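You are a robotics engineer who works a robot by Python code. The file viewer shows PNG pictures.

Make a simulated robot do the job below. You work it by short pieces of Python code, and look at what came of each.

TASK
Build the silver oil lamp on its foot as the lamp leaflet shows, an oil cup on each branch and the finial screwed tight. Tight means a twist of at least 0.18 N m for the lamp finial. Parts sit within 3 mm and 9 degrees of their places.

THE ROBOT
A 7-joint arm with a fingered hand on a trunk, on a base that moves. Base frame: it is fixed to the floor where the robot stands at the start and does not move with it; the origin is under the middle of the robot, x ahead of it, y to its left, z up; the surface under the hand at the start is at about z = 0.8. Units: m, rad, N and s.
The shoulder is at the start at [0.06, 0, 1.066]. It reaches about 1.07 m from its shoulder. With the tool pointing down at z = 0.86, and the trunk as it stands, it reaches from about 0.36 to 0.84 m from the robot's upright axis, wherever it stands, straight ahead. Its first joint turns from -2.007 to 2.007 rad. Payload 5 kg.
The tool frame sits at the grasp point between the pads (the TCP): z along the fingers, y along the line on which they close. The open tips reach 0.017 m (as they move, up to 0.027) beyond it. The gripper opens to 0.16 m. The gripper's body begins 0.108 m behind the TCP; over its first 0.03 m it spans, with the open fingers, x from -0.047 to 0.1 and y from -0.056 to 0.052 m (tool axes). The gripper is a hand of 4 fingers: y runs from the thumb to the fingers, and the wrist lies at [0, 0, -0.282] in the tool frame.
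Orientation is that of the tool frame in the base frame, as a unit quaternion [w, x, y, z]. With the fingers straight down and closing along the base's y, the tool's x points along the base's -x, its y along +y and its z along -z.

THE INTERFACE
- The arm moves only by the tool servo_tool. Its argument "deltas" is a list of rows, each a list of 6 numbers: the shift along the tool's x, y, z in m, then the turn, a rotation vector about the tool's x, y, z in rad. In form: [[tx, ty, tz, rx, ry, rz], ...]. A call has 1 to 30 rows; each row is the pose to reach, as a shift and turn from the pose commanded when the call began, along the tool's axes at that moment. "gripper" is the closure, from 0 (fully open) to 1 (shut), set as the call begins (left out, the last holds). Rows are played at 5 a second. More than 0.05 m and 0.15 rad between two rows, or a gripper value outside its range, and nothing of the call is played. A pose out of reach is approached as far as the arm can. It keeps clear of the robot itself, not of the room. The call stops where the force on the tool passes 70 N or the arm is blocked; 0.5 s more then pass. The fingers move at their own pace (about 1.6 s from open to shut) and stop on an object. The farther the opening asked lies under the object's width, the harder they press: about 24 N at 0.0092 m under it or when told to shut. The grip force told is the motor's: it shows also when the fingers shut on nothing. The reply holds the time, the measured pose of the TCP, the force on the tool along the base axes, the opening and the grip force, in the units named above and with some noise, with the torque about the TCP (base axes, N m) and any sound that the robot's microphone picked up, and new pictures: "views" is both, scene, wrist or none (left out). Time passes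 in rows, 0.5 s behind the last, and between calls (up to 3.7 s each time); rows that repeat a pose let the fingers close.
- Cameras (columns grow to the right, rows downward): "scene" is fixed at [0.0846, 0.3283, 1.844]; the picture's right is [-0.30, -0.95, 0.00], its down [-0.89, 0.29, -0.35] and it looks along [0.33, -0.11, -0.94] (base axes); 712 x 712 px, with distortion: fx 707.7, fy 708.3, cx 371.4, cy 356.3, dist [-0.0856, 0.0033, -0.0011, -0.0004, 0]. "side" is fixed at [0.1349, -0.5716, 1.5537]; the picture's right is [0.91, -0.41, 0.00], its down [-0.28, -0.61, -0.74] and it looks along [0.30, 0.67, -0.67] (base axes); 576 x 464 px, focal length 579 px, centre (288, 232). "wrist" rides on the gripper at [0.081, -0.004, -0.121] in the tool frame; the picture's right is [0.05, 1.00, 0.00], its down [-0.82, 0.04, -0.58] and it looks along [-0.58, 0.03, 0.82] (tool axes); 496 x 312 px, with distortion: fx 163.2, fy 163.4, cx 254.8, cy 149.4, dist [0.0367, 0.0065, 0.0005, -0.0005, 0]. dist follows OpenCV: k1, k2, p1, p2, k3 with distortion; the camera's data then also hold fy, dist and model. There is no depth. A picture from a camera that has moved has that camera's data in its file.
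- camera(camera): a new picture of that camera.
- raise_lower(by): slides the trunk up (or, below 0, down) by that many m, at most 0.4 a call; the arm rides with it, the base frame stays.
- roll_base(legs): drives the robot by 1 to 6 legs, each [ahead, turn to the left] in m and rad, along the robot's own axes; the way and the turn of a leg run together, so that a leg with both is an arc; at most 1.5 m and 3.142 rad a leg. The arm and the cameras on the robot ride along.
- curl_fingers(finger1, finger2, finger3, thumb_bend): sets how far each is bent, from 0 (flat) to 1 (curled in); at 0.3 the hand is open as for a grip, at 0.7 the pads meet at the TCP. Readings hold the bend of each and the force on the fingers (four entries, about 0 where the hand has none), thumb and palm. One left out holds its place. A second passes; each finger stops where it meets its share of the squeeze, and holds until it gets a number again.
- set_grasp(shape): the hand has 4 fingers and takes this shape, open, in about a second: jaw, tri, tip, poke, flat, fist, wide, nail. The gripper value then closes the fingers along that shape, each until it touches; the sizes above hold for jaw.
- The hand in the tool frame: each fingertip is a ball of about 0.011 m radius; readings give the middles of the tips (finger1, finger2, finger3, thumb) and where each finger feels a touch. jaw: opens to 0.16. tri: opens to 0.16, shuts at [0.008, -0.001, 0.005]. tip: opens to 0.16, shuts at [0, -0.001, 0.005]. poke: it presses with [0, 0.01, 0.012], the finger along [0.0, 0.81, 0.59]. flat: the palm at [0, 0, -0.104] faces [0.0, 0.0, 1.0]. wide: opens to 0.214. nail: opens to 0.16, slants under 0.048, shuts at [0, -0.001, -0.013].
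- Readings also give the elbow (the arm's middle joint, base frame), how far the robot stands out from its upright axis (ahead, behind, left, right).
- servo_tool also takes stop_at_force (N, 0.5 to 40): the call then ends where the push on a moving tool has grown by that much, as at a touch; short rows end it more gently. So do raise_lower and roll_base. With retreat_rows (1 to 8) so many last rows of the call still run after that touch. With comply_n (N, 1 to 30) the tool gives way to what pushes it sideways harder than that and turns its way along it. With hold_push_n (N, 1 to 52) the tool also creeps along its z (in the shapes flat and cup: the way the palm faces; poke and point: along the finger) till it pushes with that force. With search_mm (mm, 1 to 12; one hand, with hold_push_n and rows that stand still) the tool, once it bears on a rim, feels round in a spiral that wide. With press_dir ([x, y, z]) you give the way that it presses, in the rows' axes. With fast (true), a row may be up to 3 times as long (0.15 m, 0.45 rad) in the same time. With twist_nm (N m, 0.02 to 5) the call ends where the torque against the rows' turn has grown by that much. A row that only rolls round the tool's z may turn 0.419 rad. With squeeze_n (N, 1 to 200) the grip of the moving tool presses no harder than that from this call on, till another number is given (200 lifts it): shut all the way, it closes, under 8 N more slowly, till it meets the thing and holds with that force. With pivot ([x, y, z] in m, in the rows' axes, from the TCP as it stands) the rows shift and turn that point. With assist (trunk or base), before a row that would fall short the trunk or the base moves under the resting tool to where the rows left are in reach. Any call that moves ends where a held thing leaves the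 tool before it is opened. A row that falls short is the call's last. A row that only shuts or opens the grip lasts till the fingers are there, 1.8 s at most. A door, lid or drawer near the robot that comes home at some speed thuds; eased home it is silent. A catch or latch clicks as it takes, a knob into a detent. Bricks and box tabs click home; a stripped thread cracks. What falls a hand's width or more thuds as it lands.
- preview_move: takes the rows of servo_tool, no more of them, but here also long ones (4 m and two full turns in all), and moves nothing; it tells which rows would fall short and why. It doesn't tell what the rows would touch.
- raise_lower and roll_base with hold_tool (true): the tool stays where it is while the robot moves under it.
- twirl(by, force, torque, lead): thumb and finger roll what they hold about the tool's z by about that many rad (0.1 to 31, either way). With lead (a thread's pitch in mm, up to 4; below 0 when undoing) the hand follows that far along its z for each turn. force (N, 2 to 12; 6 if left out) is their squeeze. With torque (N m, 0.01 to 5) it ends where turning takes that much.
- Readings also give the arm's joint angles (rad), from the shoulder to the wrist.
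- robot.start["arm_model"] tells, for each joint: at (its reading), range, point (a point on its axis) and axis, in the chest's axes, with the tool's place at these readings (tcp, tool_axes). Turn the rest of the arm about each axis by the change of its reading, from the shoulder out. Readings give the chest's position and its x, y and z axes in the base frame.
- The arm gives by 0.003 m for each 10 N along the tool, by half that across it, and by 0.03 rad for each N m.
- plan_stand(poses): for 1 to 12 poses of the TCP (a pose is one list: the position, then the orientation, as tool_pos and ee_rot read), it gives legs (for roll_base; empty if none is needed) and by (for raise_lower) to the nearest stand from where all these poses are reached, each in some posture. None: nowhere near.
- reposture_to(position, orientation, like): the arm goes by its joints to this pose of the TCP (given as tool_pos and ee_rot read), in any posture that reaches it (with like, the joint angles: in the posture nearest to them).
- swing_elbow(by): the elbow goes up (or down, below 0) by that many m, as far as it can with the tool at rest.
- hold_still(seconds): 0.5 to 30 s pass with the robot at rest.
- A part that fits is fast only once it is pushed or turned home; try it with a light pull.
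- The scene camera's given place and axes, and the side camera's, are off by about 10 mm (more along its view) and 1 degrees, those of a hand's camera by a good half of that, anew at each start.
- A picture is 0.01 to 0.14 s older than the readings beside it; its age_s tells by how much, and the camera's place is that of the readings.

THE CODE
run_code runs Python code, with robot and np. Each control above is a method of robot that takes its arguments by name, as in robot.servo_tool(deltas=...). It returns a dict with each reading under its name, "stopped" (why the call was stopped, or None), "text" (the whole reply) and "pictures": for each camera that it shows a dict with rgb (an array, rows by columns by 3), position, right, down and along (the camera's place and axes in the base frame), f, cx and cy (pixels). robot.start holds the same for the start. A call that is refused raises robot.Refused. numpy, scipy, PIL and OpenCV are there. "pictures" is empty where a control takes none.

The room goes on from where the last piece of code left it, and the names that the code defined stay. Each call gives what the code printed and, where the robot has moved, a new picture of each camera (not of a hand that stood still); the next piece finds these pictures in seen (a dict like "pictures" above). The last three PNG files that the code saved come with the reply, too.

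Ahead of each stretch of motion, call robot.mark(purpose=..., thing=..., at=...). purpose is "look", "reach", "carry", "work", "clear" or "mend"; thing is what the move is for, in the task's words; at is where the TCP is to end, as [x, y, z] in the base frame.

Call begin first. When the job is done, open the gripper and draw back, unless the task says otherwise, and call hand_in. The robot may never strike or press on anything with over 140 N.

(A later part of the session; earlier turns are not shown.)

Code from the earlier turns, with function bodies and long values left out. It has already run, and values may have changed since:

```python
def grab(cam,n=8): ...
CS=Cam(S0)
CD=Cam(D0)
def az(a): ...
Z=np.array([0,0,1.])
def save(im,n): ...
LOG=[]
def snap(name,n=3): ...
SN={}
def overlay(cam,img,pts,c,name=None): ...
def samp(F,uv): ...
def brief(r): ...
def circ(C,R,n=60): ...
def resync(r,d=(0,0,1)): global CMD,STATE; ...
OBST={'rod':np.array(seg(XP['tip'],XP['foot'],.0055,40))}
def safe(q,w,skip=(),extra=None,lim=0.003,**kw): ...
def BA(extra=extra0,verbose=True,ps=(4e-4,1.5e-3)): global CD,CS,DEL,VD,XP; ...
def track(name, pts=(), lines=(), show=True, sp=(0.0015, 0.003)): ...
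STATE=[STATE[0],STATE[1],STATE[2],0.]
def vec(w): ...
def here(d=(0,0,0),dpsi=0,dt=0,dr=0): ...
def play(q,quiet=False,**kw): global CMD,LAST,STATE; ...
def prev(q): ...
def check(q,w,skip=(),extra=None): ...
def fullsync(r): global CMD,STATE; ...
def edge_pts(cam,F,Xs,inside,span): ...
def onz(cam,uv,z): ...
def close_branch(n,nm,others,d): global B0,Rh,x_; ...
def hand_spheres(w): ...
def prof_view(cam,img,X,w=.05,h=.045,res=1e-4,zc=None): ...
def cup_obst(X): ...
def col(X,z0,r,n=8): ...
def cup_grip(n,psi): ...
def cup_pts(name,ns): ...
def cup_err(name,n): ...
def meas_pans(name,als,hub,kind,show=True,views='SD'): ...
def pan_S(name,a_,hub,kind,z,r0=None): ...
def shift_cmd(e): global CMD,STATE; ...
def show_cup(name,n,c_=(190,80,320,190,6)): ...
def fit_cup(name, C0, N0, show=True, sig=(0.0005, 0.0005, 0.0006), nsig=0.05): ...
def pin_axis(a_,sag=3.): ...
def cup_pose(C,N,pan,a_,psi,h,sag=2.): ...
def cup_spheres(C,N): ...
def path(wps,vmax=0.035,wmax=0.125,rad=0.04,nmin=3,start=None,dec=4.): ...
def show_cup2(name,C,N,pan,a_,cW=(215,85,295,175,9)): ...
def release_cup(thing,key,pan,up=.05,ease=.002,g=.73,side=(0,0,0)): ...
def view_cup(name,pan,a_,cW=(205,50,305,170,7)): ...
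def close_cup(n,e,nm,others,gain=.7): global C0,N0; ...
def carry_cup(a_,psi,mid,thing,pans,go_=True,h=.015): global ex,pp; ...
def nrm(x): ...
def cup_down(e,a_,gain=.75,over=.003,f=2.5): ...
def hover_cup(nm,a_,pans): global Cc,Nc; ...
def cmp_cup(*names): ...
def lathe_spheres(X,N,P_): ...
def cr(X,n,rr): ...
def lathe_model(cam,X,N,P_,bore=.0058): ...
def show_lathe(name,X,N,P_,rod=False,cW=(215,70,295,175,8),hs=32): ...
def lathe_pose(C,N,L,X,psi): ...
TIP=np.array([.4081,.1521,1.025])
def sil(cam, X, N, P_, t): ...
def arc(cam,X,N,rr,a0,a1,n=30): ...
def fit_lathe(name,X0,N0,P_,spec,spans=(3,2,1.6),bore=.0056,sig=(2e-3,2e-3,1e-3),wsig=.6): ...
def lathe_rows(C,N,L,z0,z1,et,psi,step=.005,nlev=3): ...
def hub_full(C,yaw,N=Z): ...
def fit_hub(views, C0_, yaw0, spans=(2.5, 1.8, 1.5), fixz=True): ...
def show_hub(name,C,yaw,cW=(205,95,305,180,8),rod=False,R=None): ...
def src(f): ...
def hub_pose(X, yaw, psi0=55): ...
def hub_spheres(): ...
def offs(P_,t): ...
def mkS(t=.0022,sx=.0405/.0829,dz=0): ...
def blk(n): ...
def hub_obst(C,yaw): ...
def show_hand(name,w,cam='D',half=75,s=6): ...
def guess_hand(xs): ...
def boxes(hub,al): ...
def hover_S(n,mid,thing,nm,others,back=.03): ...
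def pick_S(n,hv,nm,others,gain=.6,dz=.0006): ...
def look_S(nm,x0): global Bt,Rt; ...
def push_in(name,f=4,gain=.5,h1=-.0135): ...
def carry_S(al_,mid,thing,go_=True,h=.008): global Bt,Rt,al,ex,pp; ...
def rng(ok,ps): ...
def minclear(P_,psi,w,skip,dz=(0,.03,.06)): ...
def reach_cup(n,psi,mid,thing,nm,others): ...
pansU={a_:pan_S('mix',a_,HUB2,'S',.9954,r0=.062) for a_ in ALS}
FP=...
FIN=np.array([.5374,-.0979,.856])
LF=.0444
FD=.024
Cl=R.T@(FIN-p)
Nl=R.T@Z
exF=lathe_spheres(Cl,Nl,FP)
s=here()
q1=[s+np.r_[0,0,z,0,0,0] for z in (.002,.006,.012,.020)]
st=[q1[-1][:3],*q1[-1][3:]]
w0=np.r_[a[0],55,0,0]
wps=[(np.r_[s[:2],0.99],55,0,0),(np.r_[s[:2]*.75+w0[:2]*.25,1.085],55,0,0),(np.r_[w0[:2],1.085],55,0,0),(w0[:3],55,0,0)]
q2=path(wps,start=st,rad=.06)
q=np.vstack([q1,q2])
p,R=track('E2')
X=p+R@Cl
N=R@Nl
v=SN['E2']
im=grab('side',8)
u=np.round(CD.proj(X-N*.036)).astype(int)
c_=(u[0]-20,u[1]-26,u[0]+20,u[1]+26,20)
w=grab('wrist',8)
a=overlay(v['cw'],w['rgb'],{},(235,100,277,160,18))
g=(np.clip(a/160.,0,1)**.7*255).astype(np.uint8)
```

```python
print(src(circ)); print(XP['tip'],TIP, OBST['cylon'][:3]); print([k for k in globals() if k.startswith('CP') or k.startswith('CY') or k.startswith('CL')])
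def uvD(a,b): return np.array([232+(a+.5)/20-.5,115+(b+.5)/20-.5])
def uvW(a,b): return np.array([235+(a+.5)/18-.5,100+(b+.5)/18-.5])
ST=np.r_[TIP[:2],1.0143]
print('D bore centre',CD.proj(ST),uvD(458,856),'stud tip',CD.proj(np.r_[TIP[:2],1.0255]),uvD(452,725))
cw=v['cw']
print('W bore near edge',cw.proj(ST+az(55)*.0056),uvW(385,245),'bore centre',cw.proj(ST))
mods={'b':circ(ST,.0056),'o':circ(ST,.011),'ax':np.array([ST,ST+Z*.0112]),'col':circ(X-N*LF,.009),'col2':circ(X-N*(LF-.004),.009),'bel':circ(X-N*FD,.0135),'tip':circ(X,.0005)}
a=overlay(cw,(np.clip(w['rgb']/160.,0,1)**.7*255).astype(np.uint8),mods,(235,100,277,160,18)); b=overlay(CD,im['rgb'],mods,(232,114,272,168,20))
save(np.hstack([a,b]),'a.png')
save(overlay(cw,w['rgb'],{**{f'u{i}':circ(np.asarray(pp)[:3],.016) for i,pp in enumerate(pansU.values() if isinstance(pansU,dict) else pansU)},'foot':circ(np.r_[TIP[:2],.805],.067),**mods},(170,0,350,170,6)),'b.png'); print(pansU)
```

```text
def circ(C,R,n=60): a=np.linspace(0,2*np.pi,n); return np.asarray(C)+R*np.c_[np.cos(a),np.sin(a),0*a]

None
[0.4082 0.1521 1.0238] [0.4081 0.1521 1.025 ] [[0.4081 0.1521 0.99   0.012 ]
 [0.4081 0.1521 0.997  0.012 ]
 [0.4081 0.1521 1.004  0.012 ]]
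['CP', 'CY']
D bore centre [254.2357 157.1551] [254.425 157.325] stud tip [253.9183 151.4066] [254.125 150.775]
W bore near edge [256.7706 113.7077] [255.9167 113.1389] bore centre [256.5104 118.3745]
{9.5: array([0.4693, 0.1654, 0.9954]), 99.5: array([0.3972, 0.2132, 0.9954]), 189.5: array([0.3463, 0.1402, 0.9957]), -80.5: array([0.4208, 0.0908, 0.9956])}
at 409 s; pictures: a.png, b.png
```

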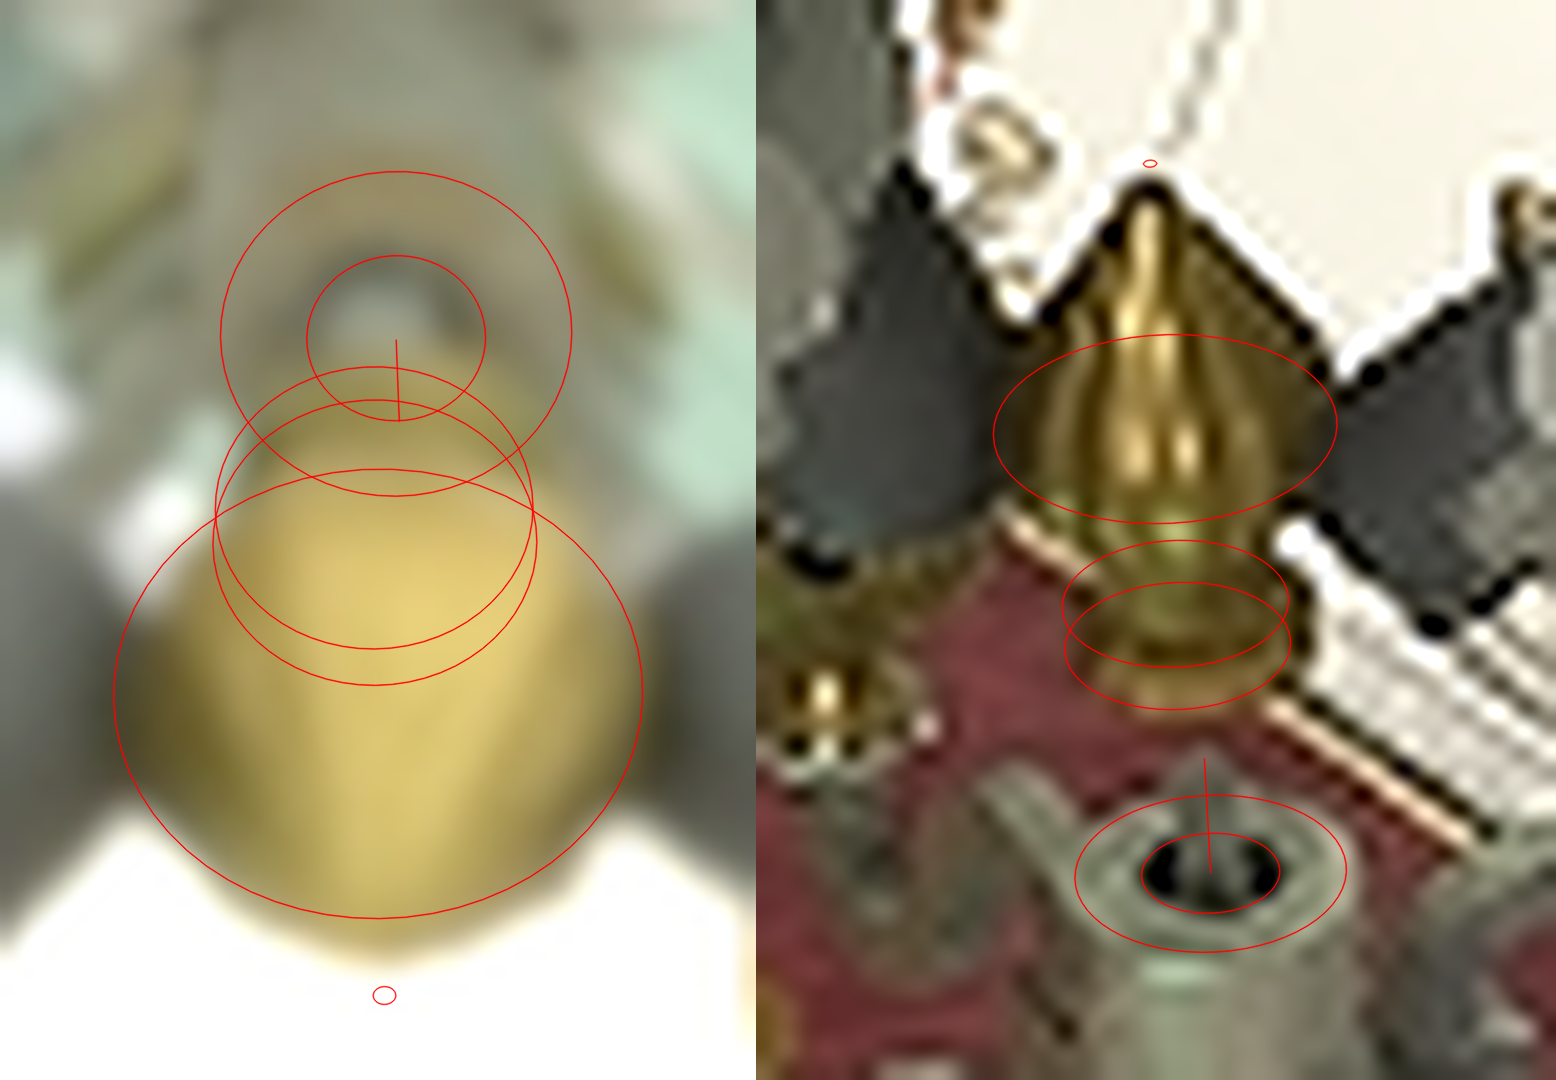

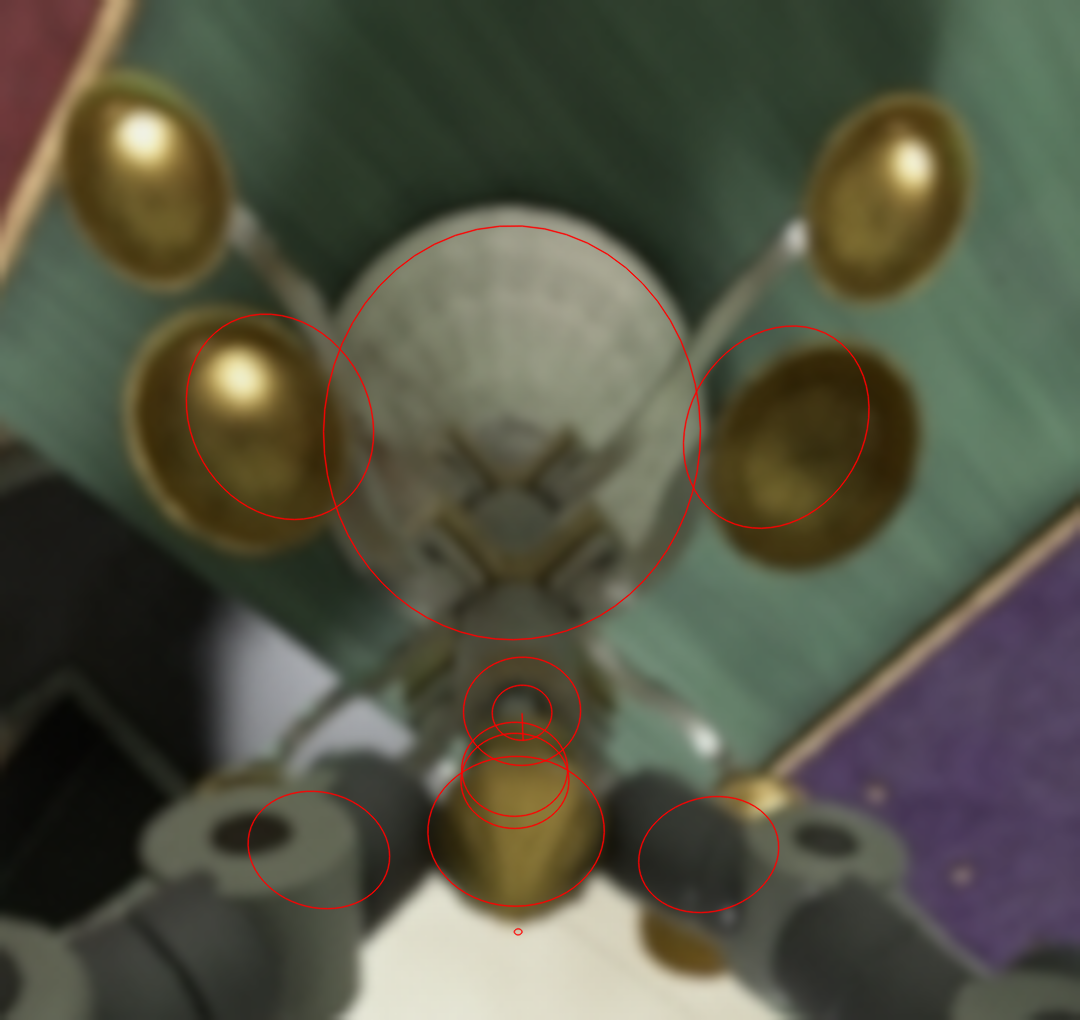

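```python
robot.mark(purpose='carry',thing='finial',at=[0.408,0.152,1.043])
q=[here(np.array([-.0001,0.0001,-z])) for z in (.003,.006,.009,.011,.013,.0145,.016,.0175,.019,.0205)]
r=play(q,stop_at_force=2.5)
print(r['text'])
if r['stopped']: resync(r)
snap('E3');p,R=track('E3')
X=p+R@Cl; N=R@Nl; print('tip',X,'base',X-N*LF,'axis',np.degrees(N[:2]))
def fin_view(name,X,N,ng=6):
    v=SN[name]; im=grab('side',ng); w=grab('wrist',ng); v['D8']=im; v['W8']=w
    mods={'b':circ(ST,.0056),'o':circ(ST,.011),'col':circ(X-N*LF,.009),'bel':circ(X-N*FD,.0135),'tip':circ(X,.0005)}
    cD_=(232,122,276,172,16); cW_=(233,100,279,160,13)
    W_=(np.clip(w['rgb']/160.,0,1)**.7*255).astype(np.uint8)
    save(np.hstack([overlay(CD,im['rgb'],mods,cD_),overlay(CD,im['rgb'],{},cD_)]),'a.png')
    save(np.hstack([overlay(v['cw'],W_,mods,cW_),overlay(v['cw'],W_,{},cW_)]),'b.png')
fin_view('E3',X,N)
```

```text
t 411.2 pos [0.4072 0.153  1.0422] err mm [-0.2779  0.6071  3.3822] rot [0.0035 0.0018 0.0032] F [-1.5, -1.9, 0.4] M [0.04, 0.05, 0.0] w 0.0229 gf 11.9 stop stopped in row 9: the force on the tool changed by as much as was asked; the commanded pose now lies on the row's line, as far along as the tool got
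   tips [-0.0003, 0.022, 0.0059] [-0.0001, -0.0236, 0.0045] ff [0.0, 11.5, 0.0, 0.0, 10.7, 0.0] q [0.77, 0.314, 1.297, 1.88, -0.724, 1.412, 0.841]
    ['touch: [-, [0.001, 0.0145, 0.0039], -, [-0.0002, -0.013, 0.0053]]', "joints allow a turn about the tool's z of: [2.269, -4.014]", "stopped in row 9: the force on the tool changed by as much as was asked; the commanded pose now lies on the row's line, as far along as the tool got"]
   cam-derived err mm [-1.056  -0.5149  4.5009] rot [0.0052 0.0064 0.0024]
time: 411.2
tool_pos: [0.4072, 0.153, 1.0422]
ee_rot: [-0.002, 0.886, 0.463, 0.0]
contact_force: [-1.5, -1.9, 0.4]
moment: [0.04, 0.05, 0.0]
grip_width: 0.0229
gripper_force: 11.9
shape: tip
bend: [0.27, 0.64, 0.26, 0.64]
finger forces: [0.0, 11.5, 0.0, 0.0, 10.7, 0.0]
fingertips: [[0.0298, 0.0951, 0.0038], [-0.0003, 0.022, 0.0059], [-0.0303, 0.0945, 0.0047], [-0.0001, -0.0236, 0.0045]]
touch: [-, [0.001, 0.0145, 0.0039], -, [-0.0002, -0.013, 0.0053]]
joint angles: [0.77, 0.314, 1.297, 1.88, -0.724, 1.412, 0.841]
elbow: [0.0967, -0.0637, 1.4348]
joints allow a turn about the tool's z of: [2.269, -4.014]
trunk travel left (down, up): [-0.679, 0.311]
robot x, y, heading: [-0.0888, 0.0002, -0.004]
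stands out: [0.603, 0.302, 0.345, 0.345]
chest position: [-0.0851, -0.001, 1.0701]
chest axes: [[1.0, -0.0021, 0.0], [0.0021, 1.0, 0.0001], [0.0, -0.0001, 1.0]]
stopped in row 9: the force on the tool changed by as much as was asked; the commanded pose now lies on the row's line, as far along as the tool got
E3 true-cam [-0.3  1.3 -0.6  0.4  0.2 -0.8] true-cmd [-1.3  0.8 -0.6] [5.6 6.6 1.6] [('S', 4), ('S', 5), ('D', 2), ('D', 3), ('D', 4)] res [ 0.3 -0.5 -0.1  0.9  1.  -0.7 -1.2 -1.   0.7  2.1]
tip [0.4067 0.1529 1.0623] base [0.4066 0.153  1.0179] axis [ 0.141  -0.0717]
at 411 s; pictures: scene, wrist, side, a.png, b.png
```

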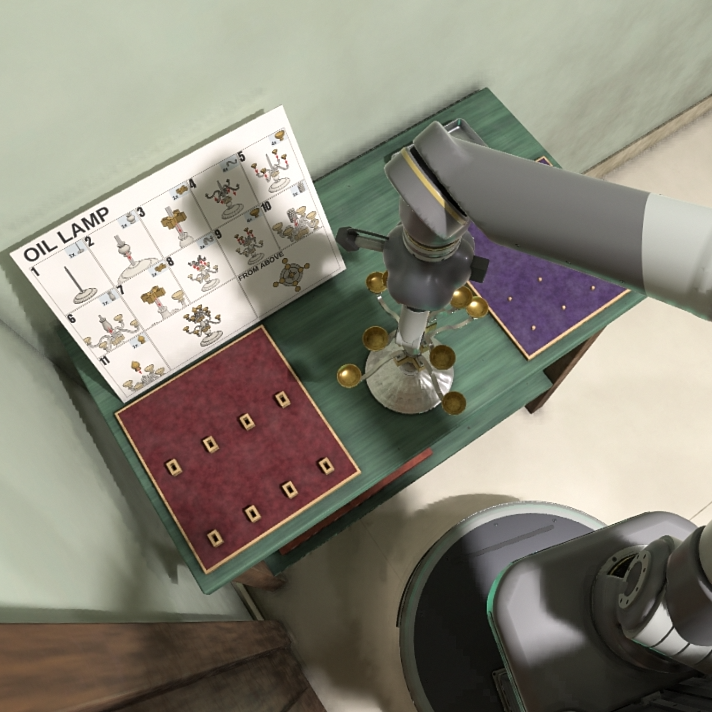

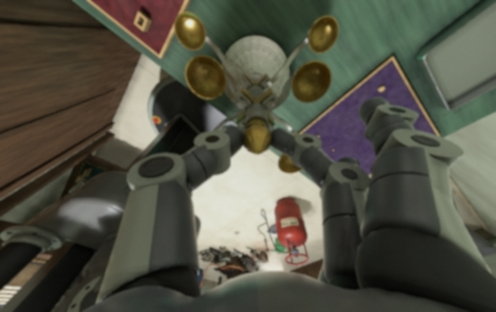

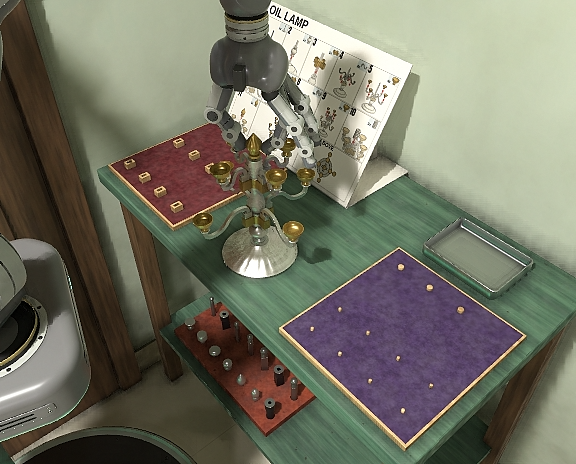

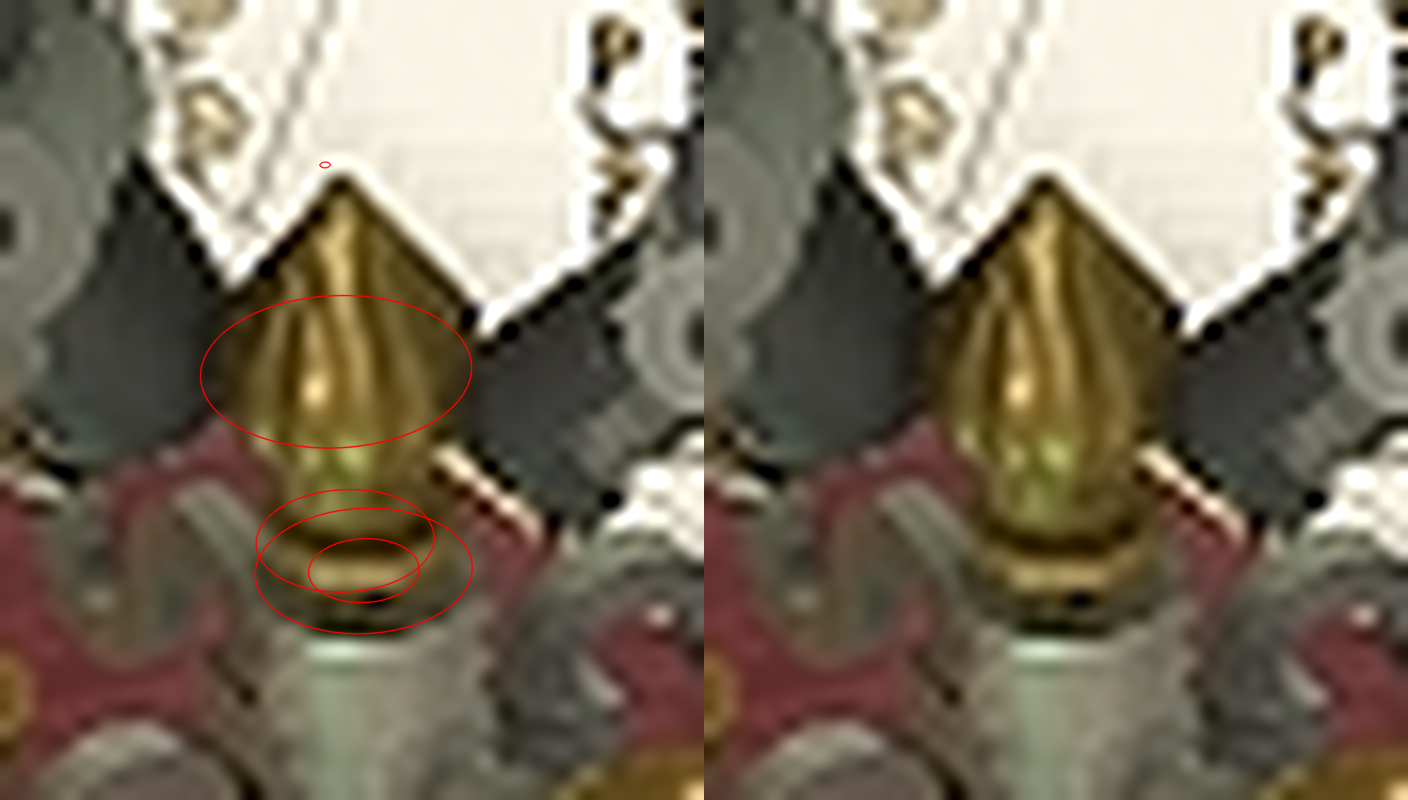

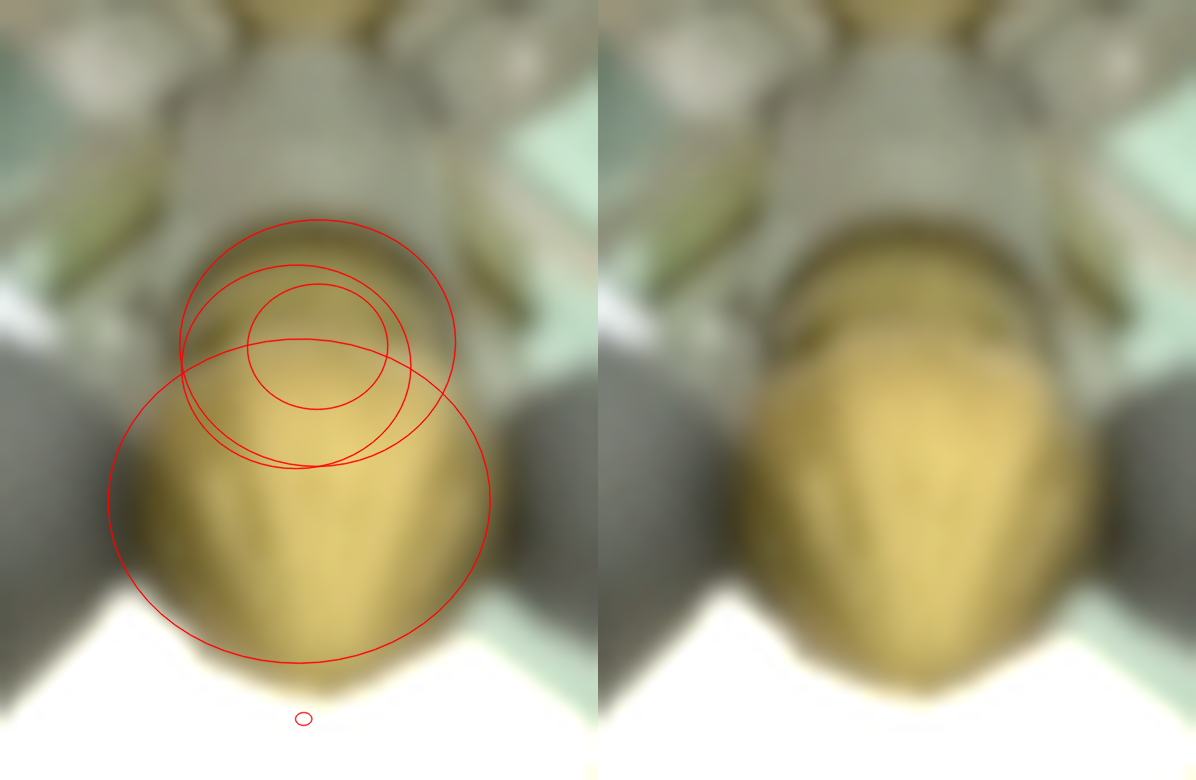

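```python
robot.mark(purpose='work',thing='finial',at=[0.408,0.152,1.040])
d=az(55-90)*.0010-Z*.0002
r=play([here(d)]*3)
r=robot.twirl(by=8.0,force=6,torque=0.10,lead=1.25); LAST=r; LOG.append(r)
print(r['text']); brief(r); resync(r)
snap('E4');p,R=track('E4')
fin_view('E4',np.r_[TIP[:2],1.0587],Z)
```

```text
t 411.9 pos [0.4073 0.1529 1.0422] err mm [-0.997   1.0807 -0.9187] rot [0.0026 0.0036 0.0032] F [-3.0, -1.0, 0.1] M [0.04, 0.08, -0.06] w 0.0229 gf 12.3 stop None
   tips [-0.0003, 0.022, 0.0059] [-0.0001, -0.0236, 0.0045] ff [0.0, 10.7, 0.1, 0.0, 12.1, 0.1] q [0.768, 0.316, 1.295, 1.878, -0.724, 1.414, 0.84]
    ['mean force: [-2.3, -0.63, 0.58]', 'touch: [-, [0.0011, 0.0153, 0.0039], -, [-0.0006, -0.0131, 0.0054]]', "joints allow a turn about the tool's z of: [2.269, -4.014]"]
   cam-derived err mm [-1.731  -0.1215  0.209 ] rot [0.0056 0.0071 0.0029]
time: 440.5
tool_pos: [0.4088, 0.1534, 1.042]
ee_rot: [-0.001, 0.928, -0.372, -0.004]
contact_force: [0.7, 0.0, -0.1]
mean force: [-0.04, -0.29, -0.38]
moment: [0.02, 0.01, 0.01]
grip_width: 0.0317
gripper_force: 0.2
shape: tip
bend: [0.01, 0.62, 0.03, 0.62]
finger forces: [0.1, 0.0, 0.0, 0.0, 0.1, 0.0]
fingertips: [[0.0287, 0.1244, -0.0146], [-0.0007, 0.0274, 0.0071], [-0.0299, 0.1212, -0.0123], [0.0, -0.0293, 0.0042]]
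joint angles: [0.045, 0.127, 0.415, 1.878, -0.433, 1.356, 2.335]
elbow: [0.0597, 0.0141, 1.4477]
trunk travel left (down, up): [-0.679, 0.311]
robot x, y, heading: [-0.0888, 0.0002, -0.004]
stands out: [0.58, 0.302, 0.345, 0.345]
chest position: [-0.085, -0.0008, 1.07]
chest axes: [[1.0, -0.002, 0.0], [0.002, 1.0, -0.0001], [0.0, 0.0001, 1.0]]
fingers rolled: 7.994
strokes: 4
t 440.5 pos [0.4088 0.1534 1.042 ] err mm [ 0.503   1.5807 -1.1187] rot [-0.0022  0.0091 -1.7224] F [0.7, 0.0, -0.1] M [0.02, 0.01, 0.01] w 0.0317 gf 0.2 stop None
   tips [-0.0007, 0.0274, 0.0071] [0.0, -0.0293, 0.0042] ff [0.1, 0.0, 0.0, 0.0, 0.1, 0.0] q [0.045, 0.127, 0.415, 1.878, -0.433, 1.356, 2.335]
    ['mean force: [-0.04, -0.29, -0.38]', 'fingers rolled: 7.994', 'strokes: 4']
   cam-derived err mm [ 0.1126  1.15   -2.4871] rot [ 0.0029  0.0093 -1.7213]
E4 true-cam [-0.3  0.1  0.5 -0.2 -0.4  0.3] true-cmd [-0.2  1.3  0.5] [    3.1     8.8 -1720.9] [('S', 3), ('D', 1), ('D', 2)] res [-0.1 -0.4 -0.   0.2 -0.4  0.1]
at 440 s; pictures: scene, wrist, side, a.png, b.png
```

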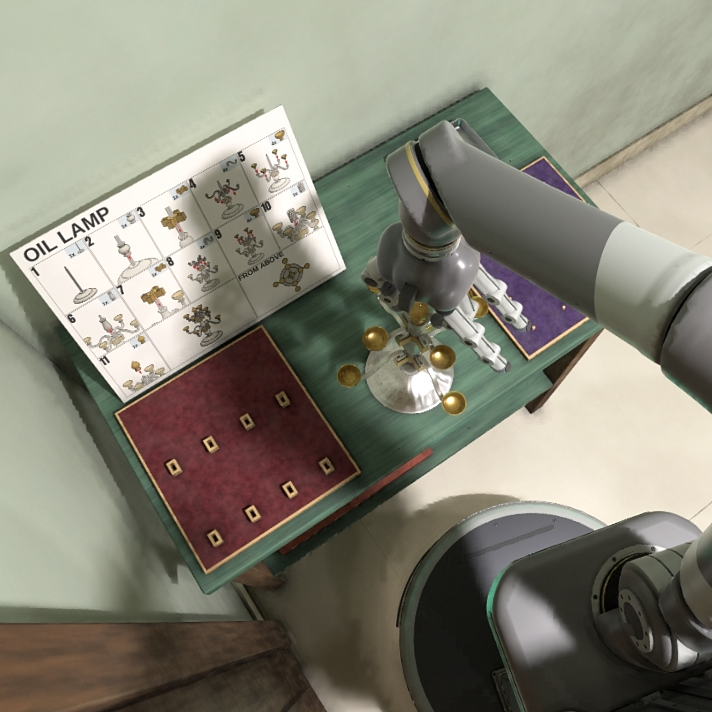

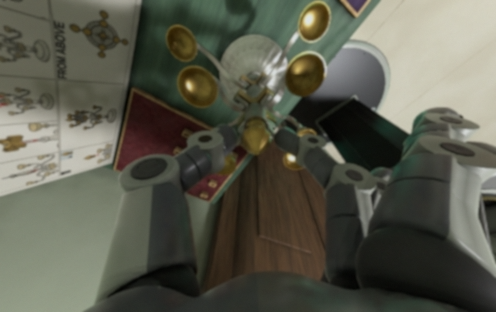

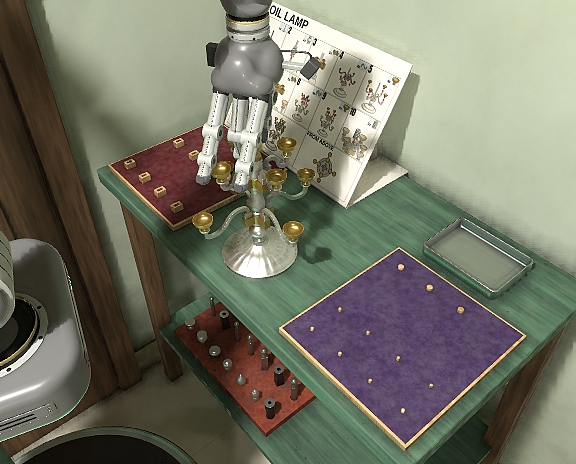

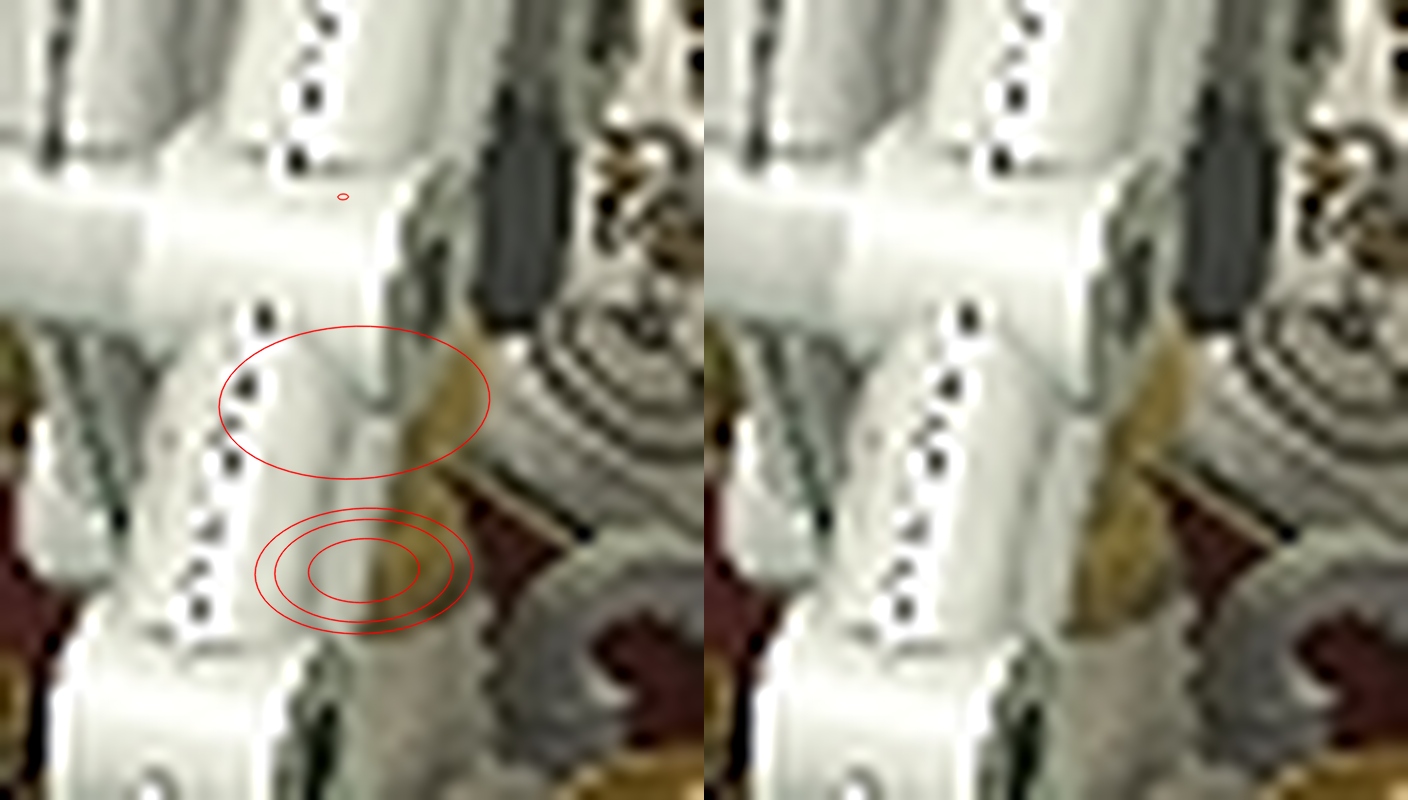

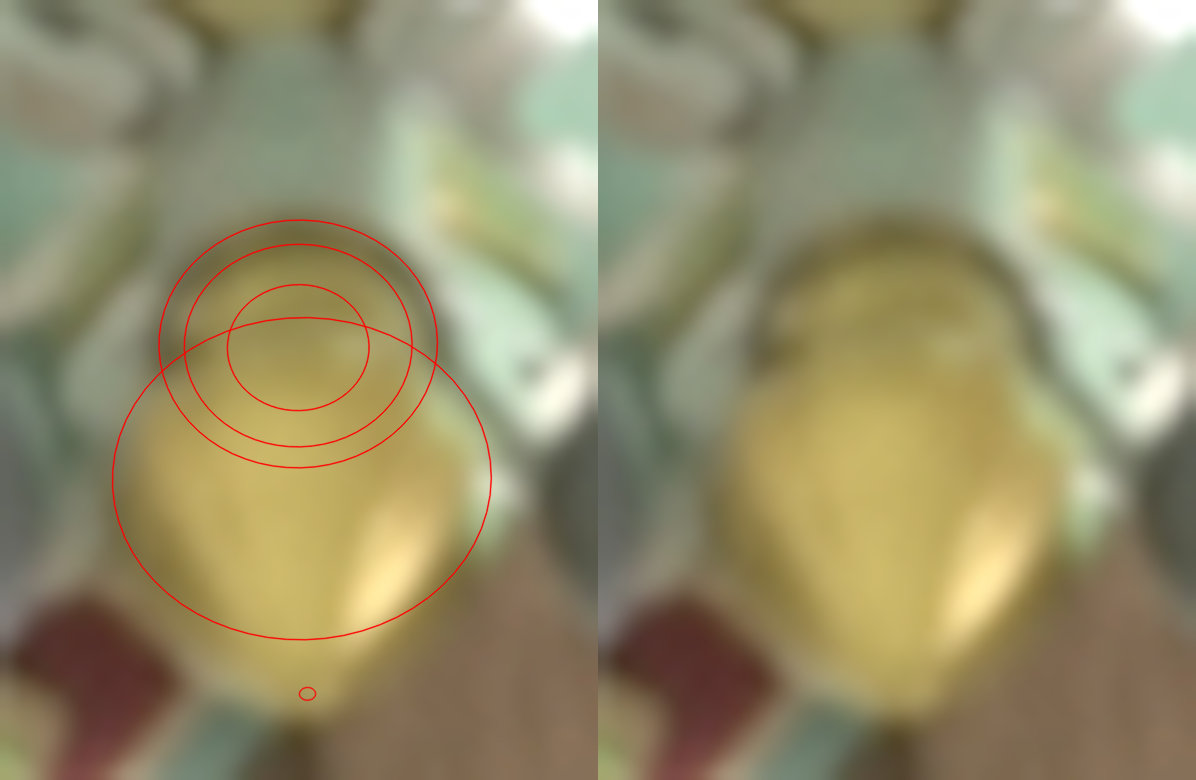

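```python
fullsync(r); print(STATE)
def colprof(name,zt=1.0143):
    v=SN[name]; cw=v['cw']; F=v['W8']['rgb'].astype(float)
    u0=cw.proj(np.r_[TIP[:2],zt]); u1=cw.proj(np.r_[TIP[:2],1.06]); d=(u1-u0)/np.linalg.norm(u1-u0); n=np.array([d[1],-d[0]])
    t=np.arange(-16,36,.5); out=[]
    for k in range(3):
        uv=u0+t[:,None,None]*d+np.linspace(-1,1,5)[None,:,None]*n
        out.append(samp(F[...,k],uv).mean(1))
    return t,np.array(out).T
t,A=colprof('E3'); t,B=colprof('E4')
for ti,a_,b_ in zip(t[::2],A[::2],B[::2]): print(ti,np.round(a_).astype(int),np.round(b_).astype(int))
vS=grab('scene',8); u=np.round(CS.proj(np.r_[TIP[:2],1.03])).astype(int)
def fmods(zb): 
    X_=np.r_[TIP[:2],zb+LF]; return {'o':circ(ST,.011),'col':circ(X_-Z*LF,.009),'bel':circ(X_-Z*FD,.0135),'tip':circ(X_,.0005)}
c_=(u[0]-22,u[1]-24,u[0]+22,u[1]+24,16)
save(np.hstack([overlay(CS,vS['rgb'],fmods(1.0143),c_),overlay(CS,vS['rgb'],{},c_)]),'a.png')
```

```text
[array([0.4084, 0.153 , 1.0406]), np.float64(-43.62200017644755), np.float64(0.4517649876071734), np.float64(0.1931971095733396)]
-16.0 [78 80 65] [64 73 57]
-15.0 [82 85 69] [66 75 59]
-14.0 [84 86 70] [66 75 59]
-13.0 [83 85 69] [66 74 57]
-12.0 [79 80 64] [64 71 53]
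-11.0 [70 69 52] [60 63 44]
-10.0 [55 52 33] [54 52 31]
-9.0 [45 40 20] [49 45 22]
-8.0 [49 43 18] [52 47 21]
-7.0 [61 55 25] [60 55 25]
-6.0 [73 65 31] [69 63 29]
-5.0 [80 71 32] [75 67 31]
-4.0 [81 72 32] [76 67 29]
-3.0 [82 73 33] [75 66 29]
-2.0 [87 76 38] [75 67 31]
-1.0 [94 82 42] [78 69 33]
0.0 [101  86  43] [81 72 33]
1.0 [107  90  42] [84 74 33]
2.0 [114  95  44] [89 77 33]
3.0 [121 101  47] [94 82 34]
4.0 [127 106  50] [101  88  38]
5.0 [131 111  52] [107  93  41]
6.0 [134 113  52] [110  95  43]
7.0 [135 115  53] [112  97  43]
8.0 [135 116  53] [112  97  43]
9.0 [134 114  53] [112  97  43]
10.0 [132 113  51] [112  96  43]
11.0 [130 110  50] [111  96  42]
12.0 [130 111  51] [111  96  42]
13.0 [131 112  52] [112  96  43]
14.0 [131 113  52] [113  97  43]
15.0 [132 114  52] [113  97  43]
16.0 [132 113  52] [113  98  43]
17.0 [130 112  52] [115  99  44]
18.0 [128 111  51] [115  99  44]
19.0 [127 110  50] [114  99  44]
20.0 [126 109  50] [114  98  44]
21.0 [124 107  49] [113  98  43]
22.0 [120 104  48] [112  97  43]
23.0 [114  98  45] [108  93  42]
24.0 [107  92  42] [103  88  39]
25.0 [100  86  42] [97 84 38]
26.0 [108  96  58] [93 80 38]
27.0 [141 132 102] [85 73 37]
28.0 [184 179 154] [69 58 30]
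29.0 [212 208 188] [49 40 20]
30.0 [221 218 199] [38 30 15]
31.0 [221 219 201] [36 28 16]
32.0 [221 219 201] [36 28 17]
33.0 [221 220 202] [36 28 18]
34.0 [222 220 202] [36 29 19]
35.0 [222 220 202] [37 29 19]
at 440 s; pictures: a.png
```

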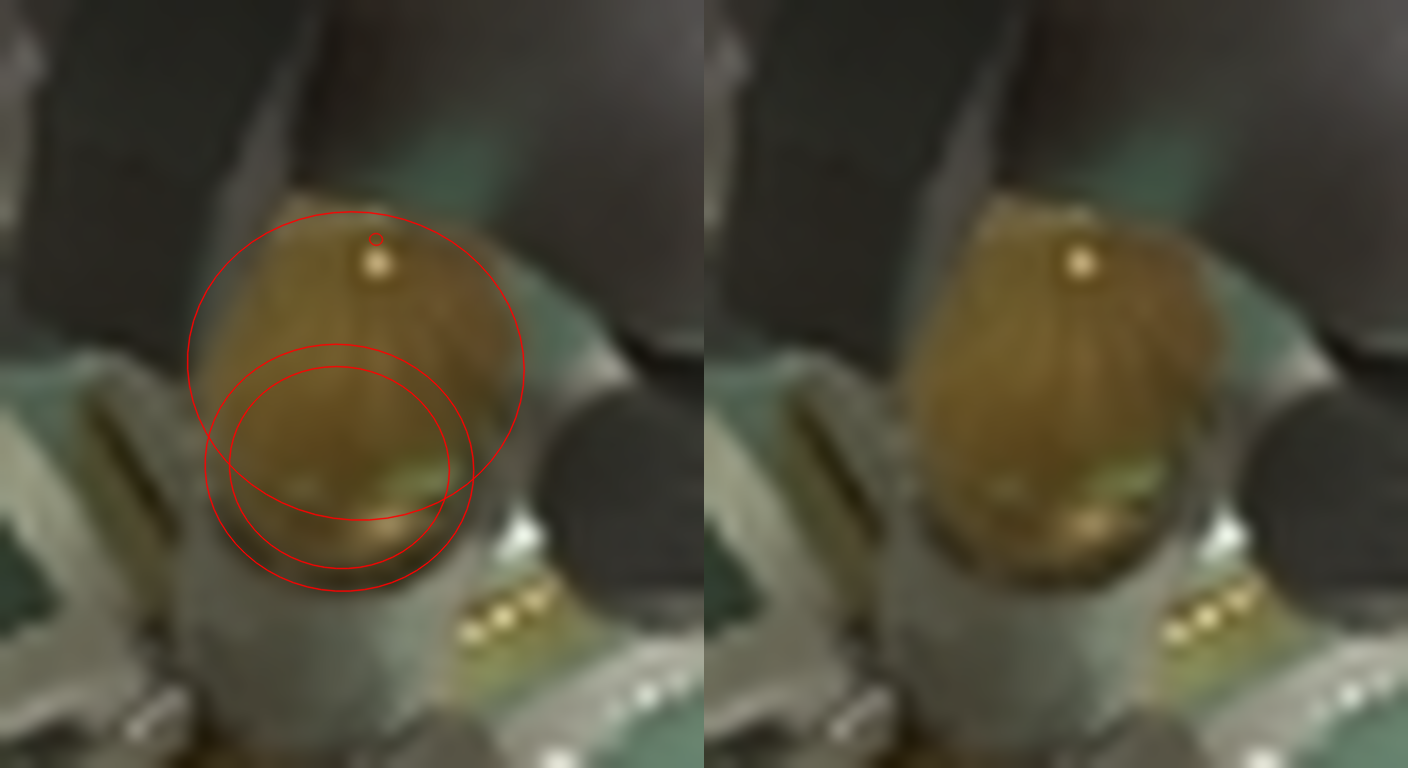

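```python
robot.mark(purpose='work',thing='finial',at=[0.408,0.152,1.040])
r=robot.twirl(by=12.0,force=6,torque=0.10,lead=1.25); LAST=r; LOG.append(r)
print(r['text']); brief(r); fullsync(r); print(STATE)
snap('E5');p,R=track('E5')
fin_view('E5',np.r_[TIP[:2],1.0587],Z)
vS5=grab('scene',8); c_=(u[0]-22,u[1]-24,u[0]+22,u[1]+24,16)
save(np.hstack([overlay(CS,vS5['rgb'],fmods(1.0143),c_),overlay(CS,vS5['rgb'],{},c_)]),'c.png')
```

```text
time: 487.6
tool_pos: [0.4084, 0.1537, 1.0371]
ee_rot: [-0.006, 0.995, -0.101, -0.008]
contact_force: [1.0, -0.5, -0.7]
mean force: [-0.13, -0.17, -0.47]
moment: [0.01, 0.0, 0.01]
grip_width: 0.0314
gripper_force: 0.0
shape: tip
bend: [0.02, 0.62, 0.02, 0.62]
finger forces: [0.0, 0.1, 0.0, 0.1, 0.1, 0.0]
fingertips: [[0.0303, 0.123, -0.0126], [-0.0007, 0.0274, 0.0071], [-0.0297, 0.124, -0.0129], [0.0, -0.0293, 0.0042]]
joint angles: [-0.176, 0.127, 0.169, 1.878, -0.387, 1.353, 1.737]
elbow: [0.062, 0.0208, 1.4497]
trunk travel left (down, up): [-0.679, 0.311]
robot x, y, heading: [-0.0888, 0.0002, -0.004]
stands out: [0.602, 0.302, 0.345, 0.345]
chest position: [-0.085, -0.0008, 1.07]
chest axes: [[1.0, -0.002, -0.0001], [0.002, 1.0, -0.0001], [0.0001, 0.0001, 1.0]]
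fingers rolled: 12.008
strokes: 5
t 487.6 pos [0.4084 0.1537 1.0371] err mm [-0.0096  0.7307 -3.5316] rot [0.0106 0.005  0.559 ] F [1.0, -0.5, -0.7] M [0.01, 0.0, 0.01] w 0.0314 gf 0.0 stop None
   tips [-0.0007, 0.0274, 0.0071] [0.0, -0.0293, 0.0042] ff [0.0, 0.1, 0.0, 0.1, 0.1, 0.0] q [-0.176, 0.127, 0.169, 1.878, -0.387, 1.353, 1.737]
    ['mean force: [-0.13, -0.17, -0.47]', 'fingers rolled: 12.008', 'strokes: 5']
   cam-derived err mm [-1.5661  0.2132 -3.4071] rot [0.0119 0.0024 0.5578]
[array([0.4068, 0.1532, 1.0372]), np.float64(-11.664394029058547), np.float64(0.8828400878182942), np.float64(0.7273520315652178)]
E5 true-cam [ 1.3 -0.   0.1  0.6  0.3 -0.5] true-cmd [ 1.3 -0.   0.1] [ 0.6  0.3 -0.5] [('S', 3), ('S', 4), ('D', 1), ('D', 2)] res [-0.   0.3  0.2  0.6  0.6  0.5  0.2 -1.3]
at 488 s; pictures: scene, wrist, side, a.png, b.png, c.png
```

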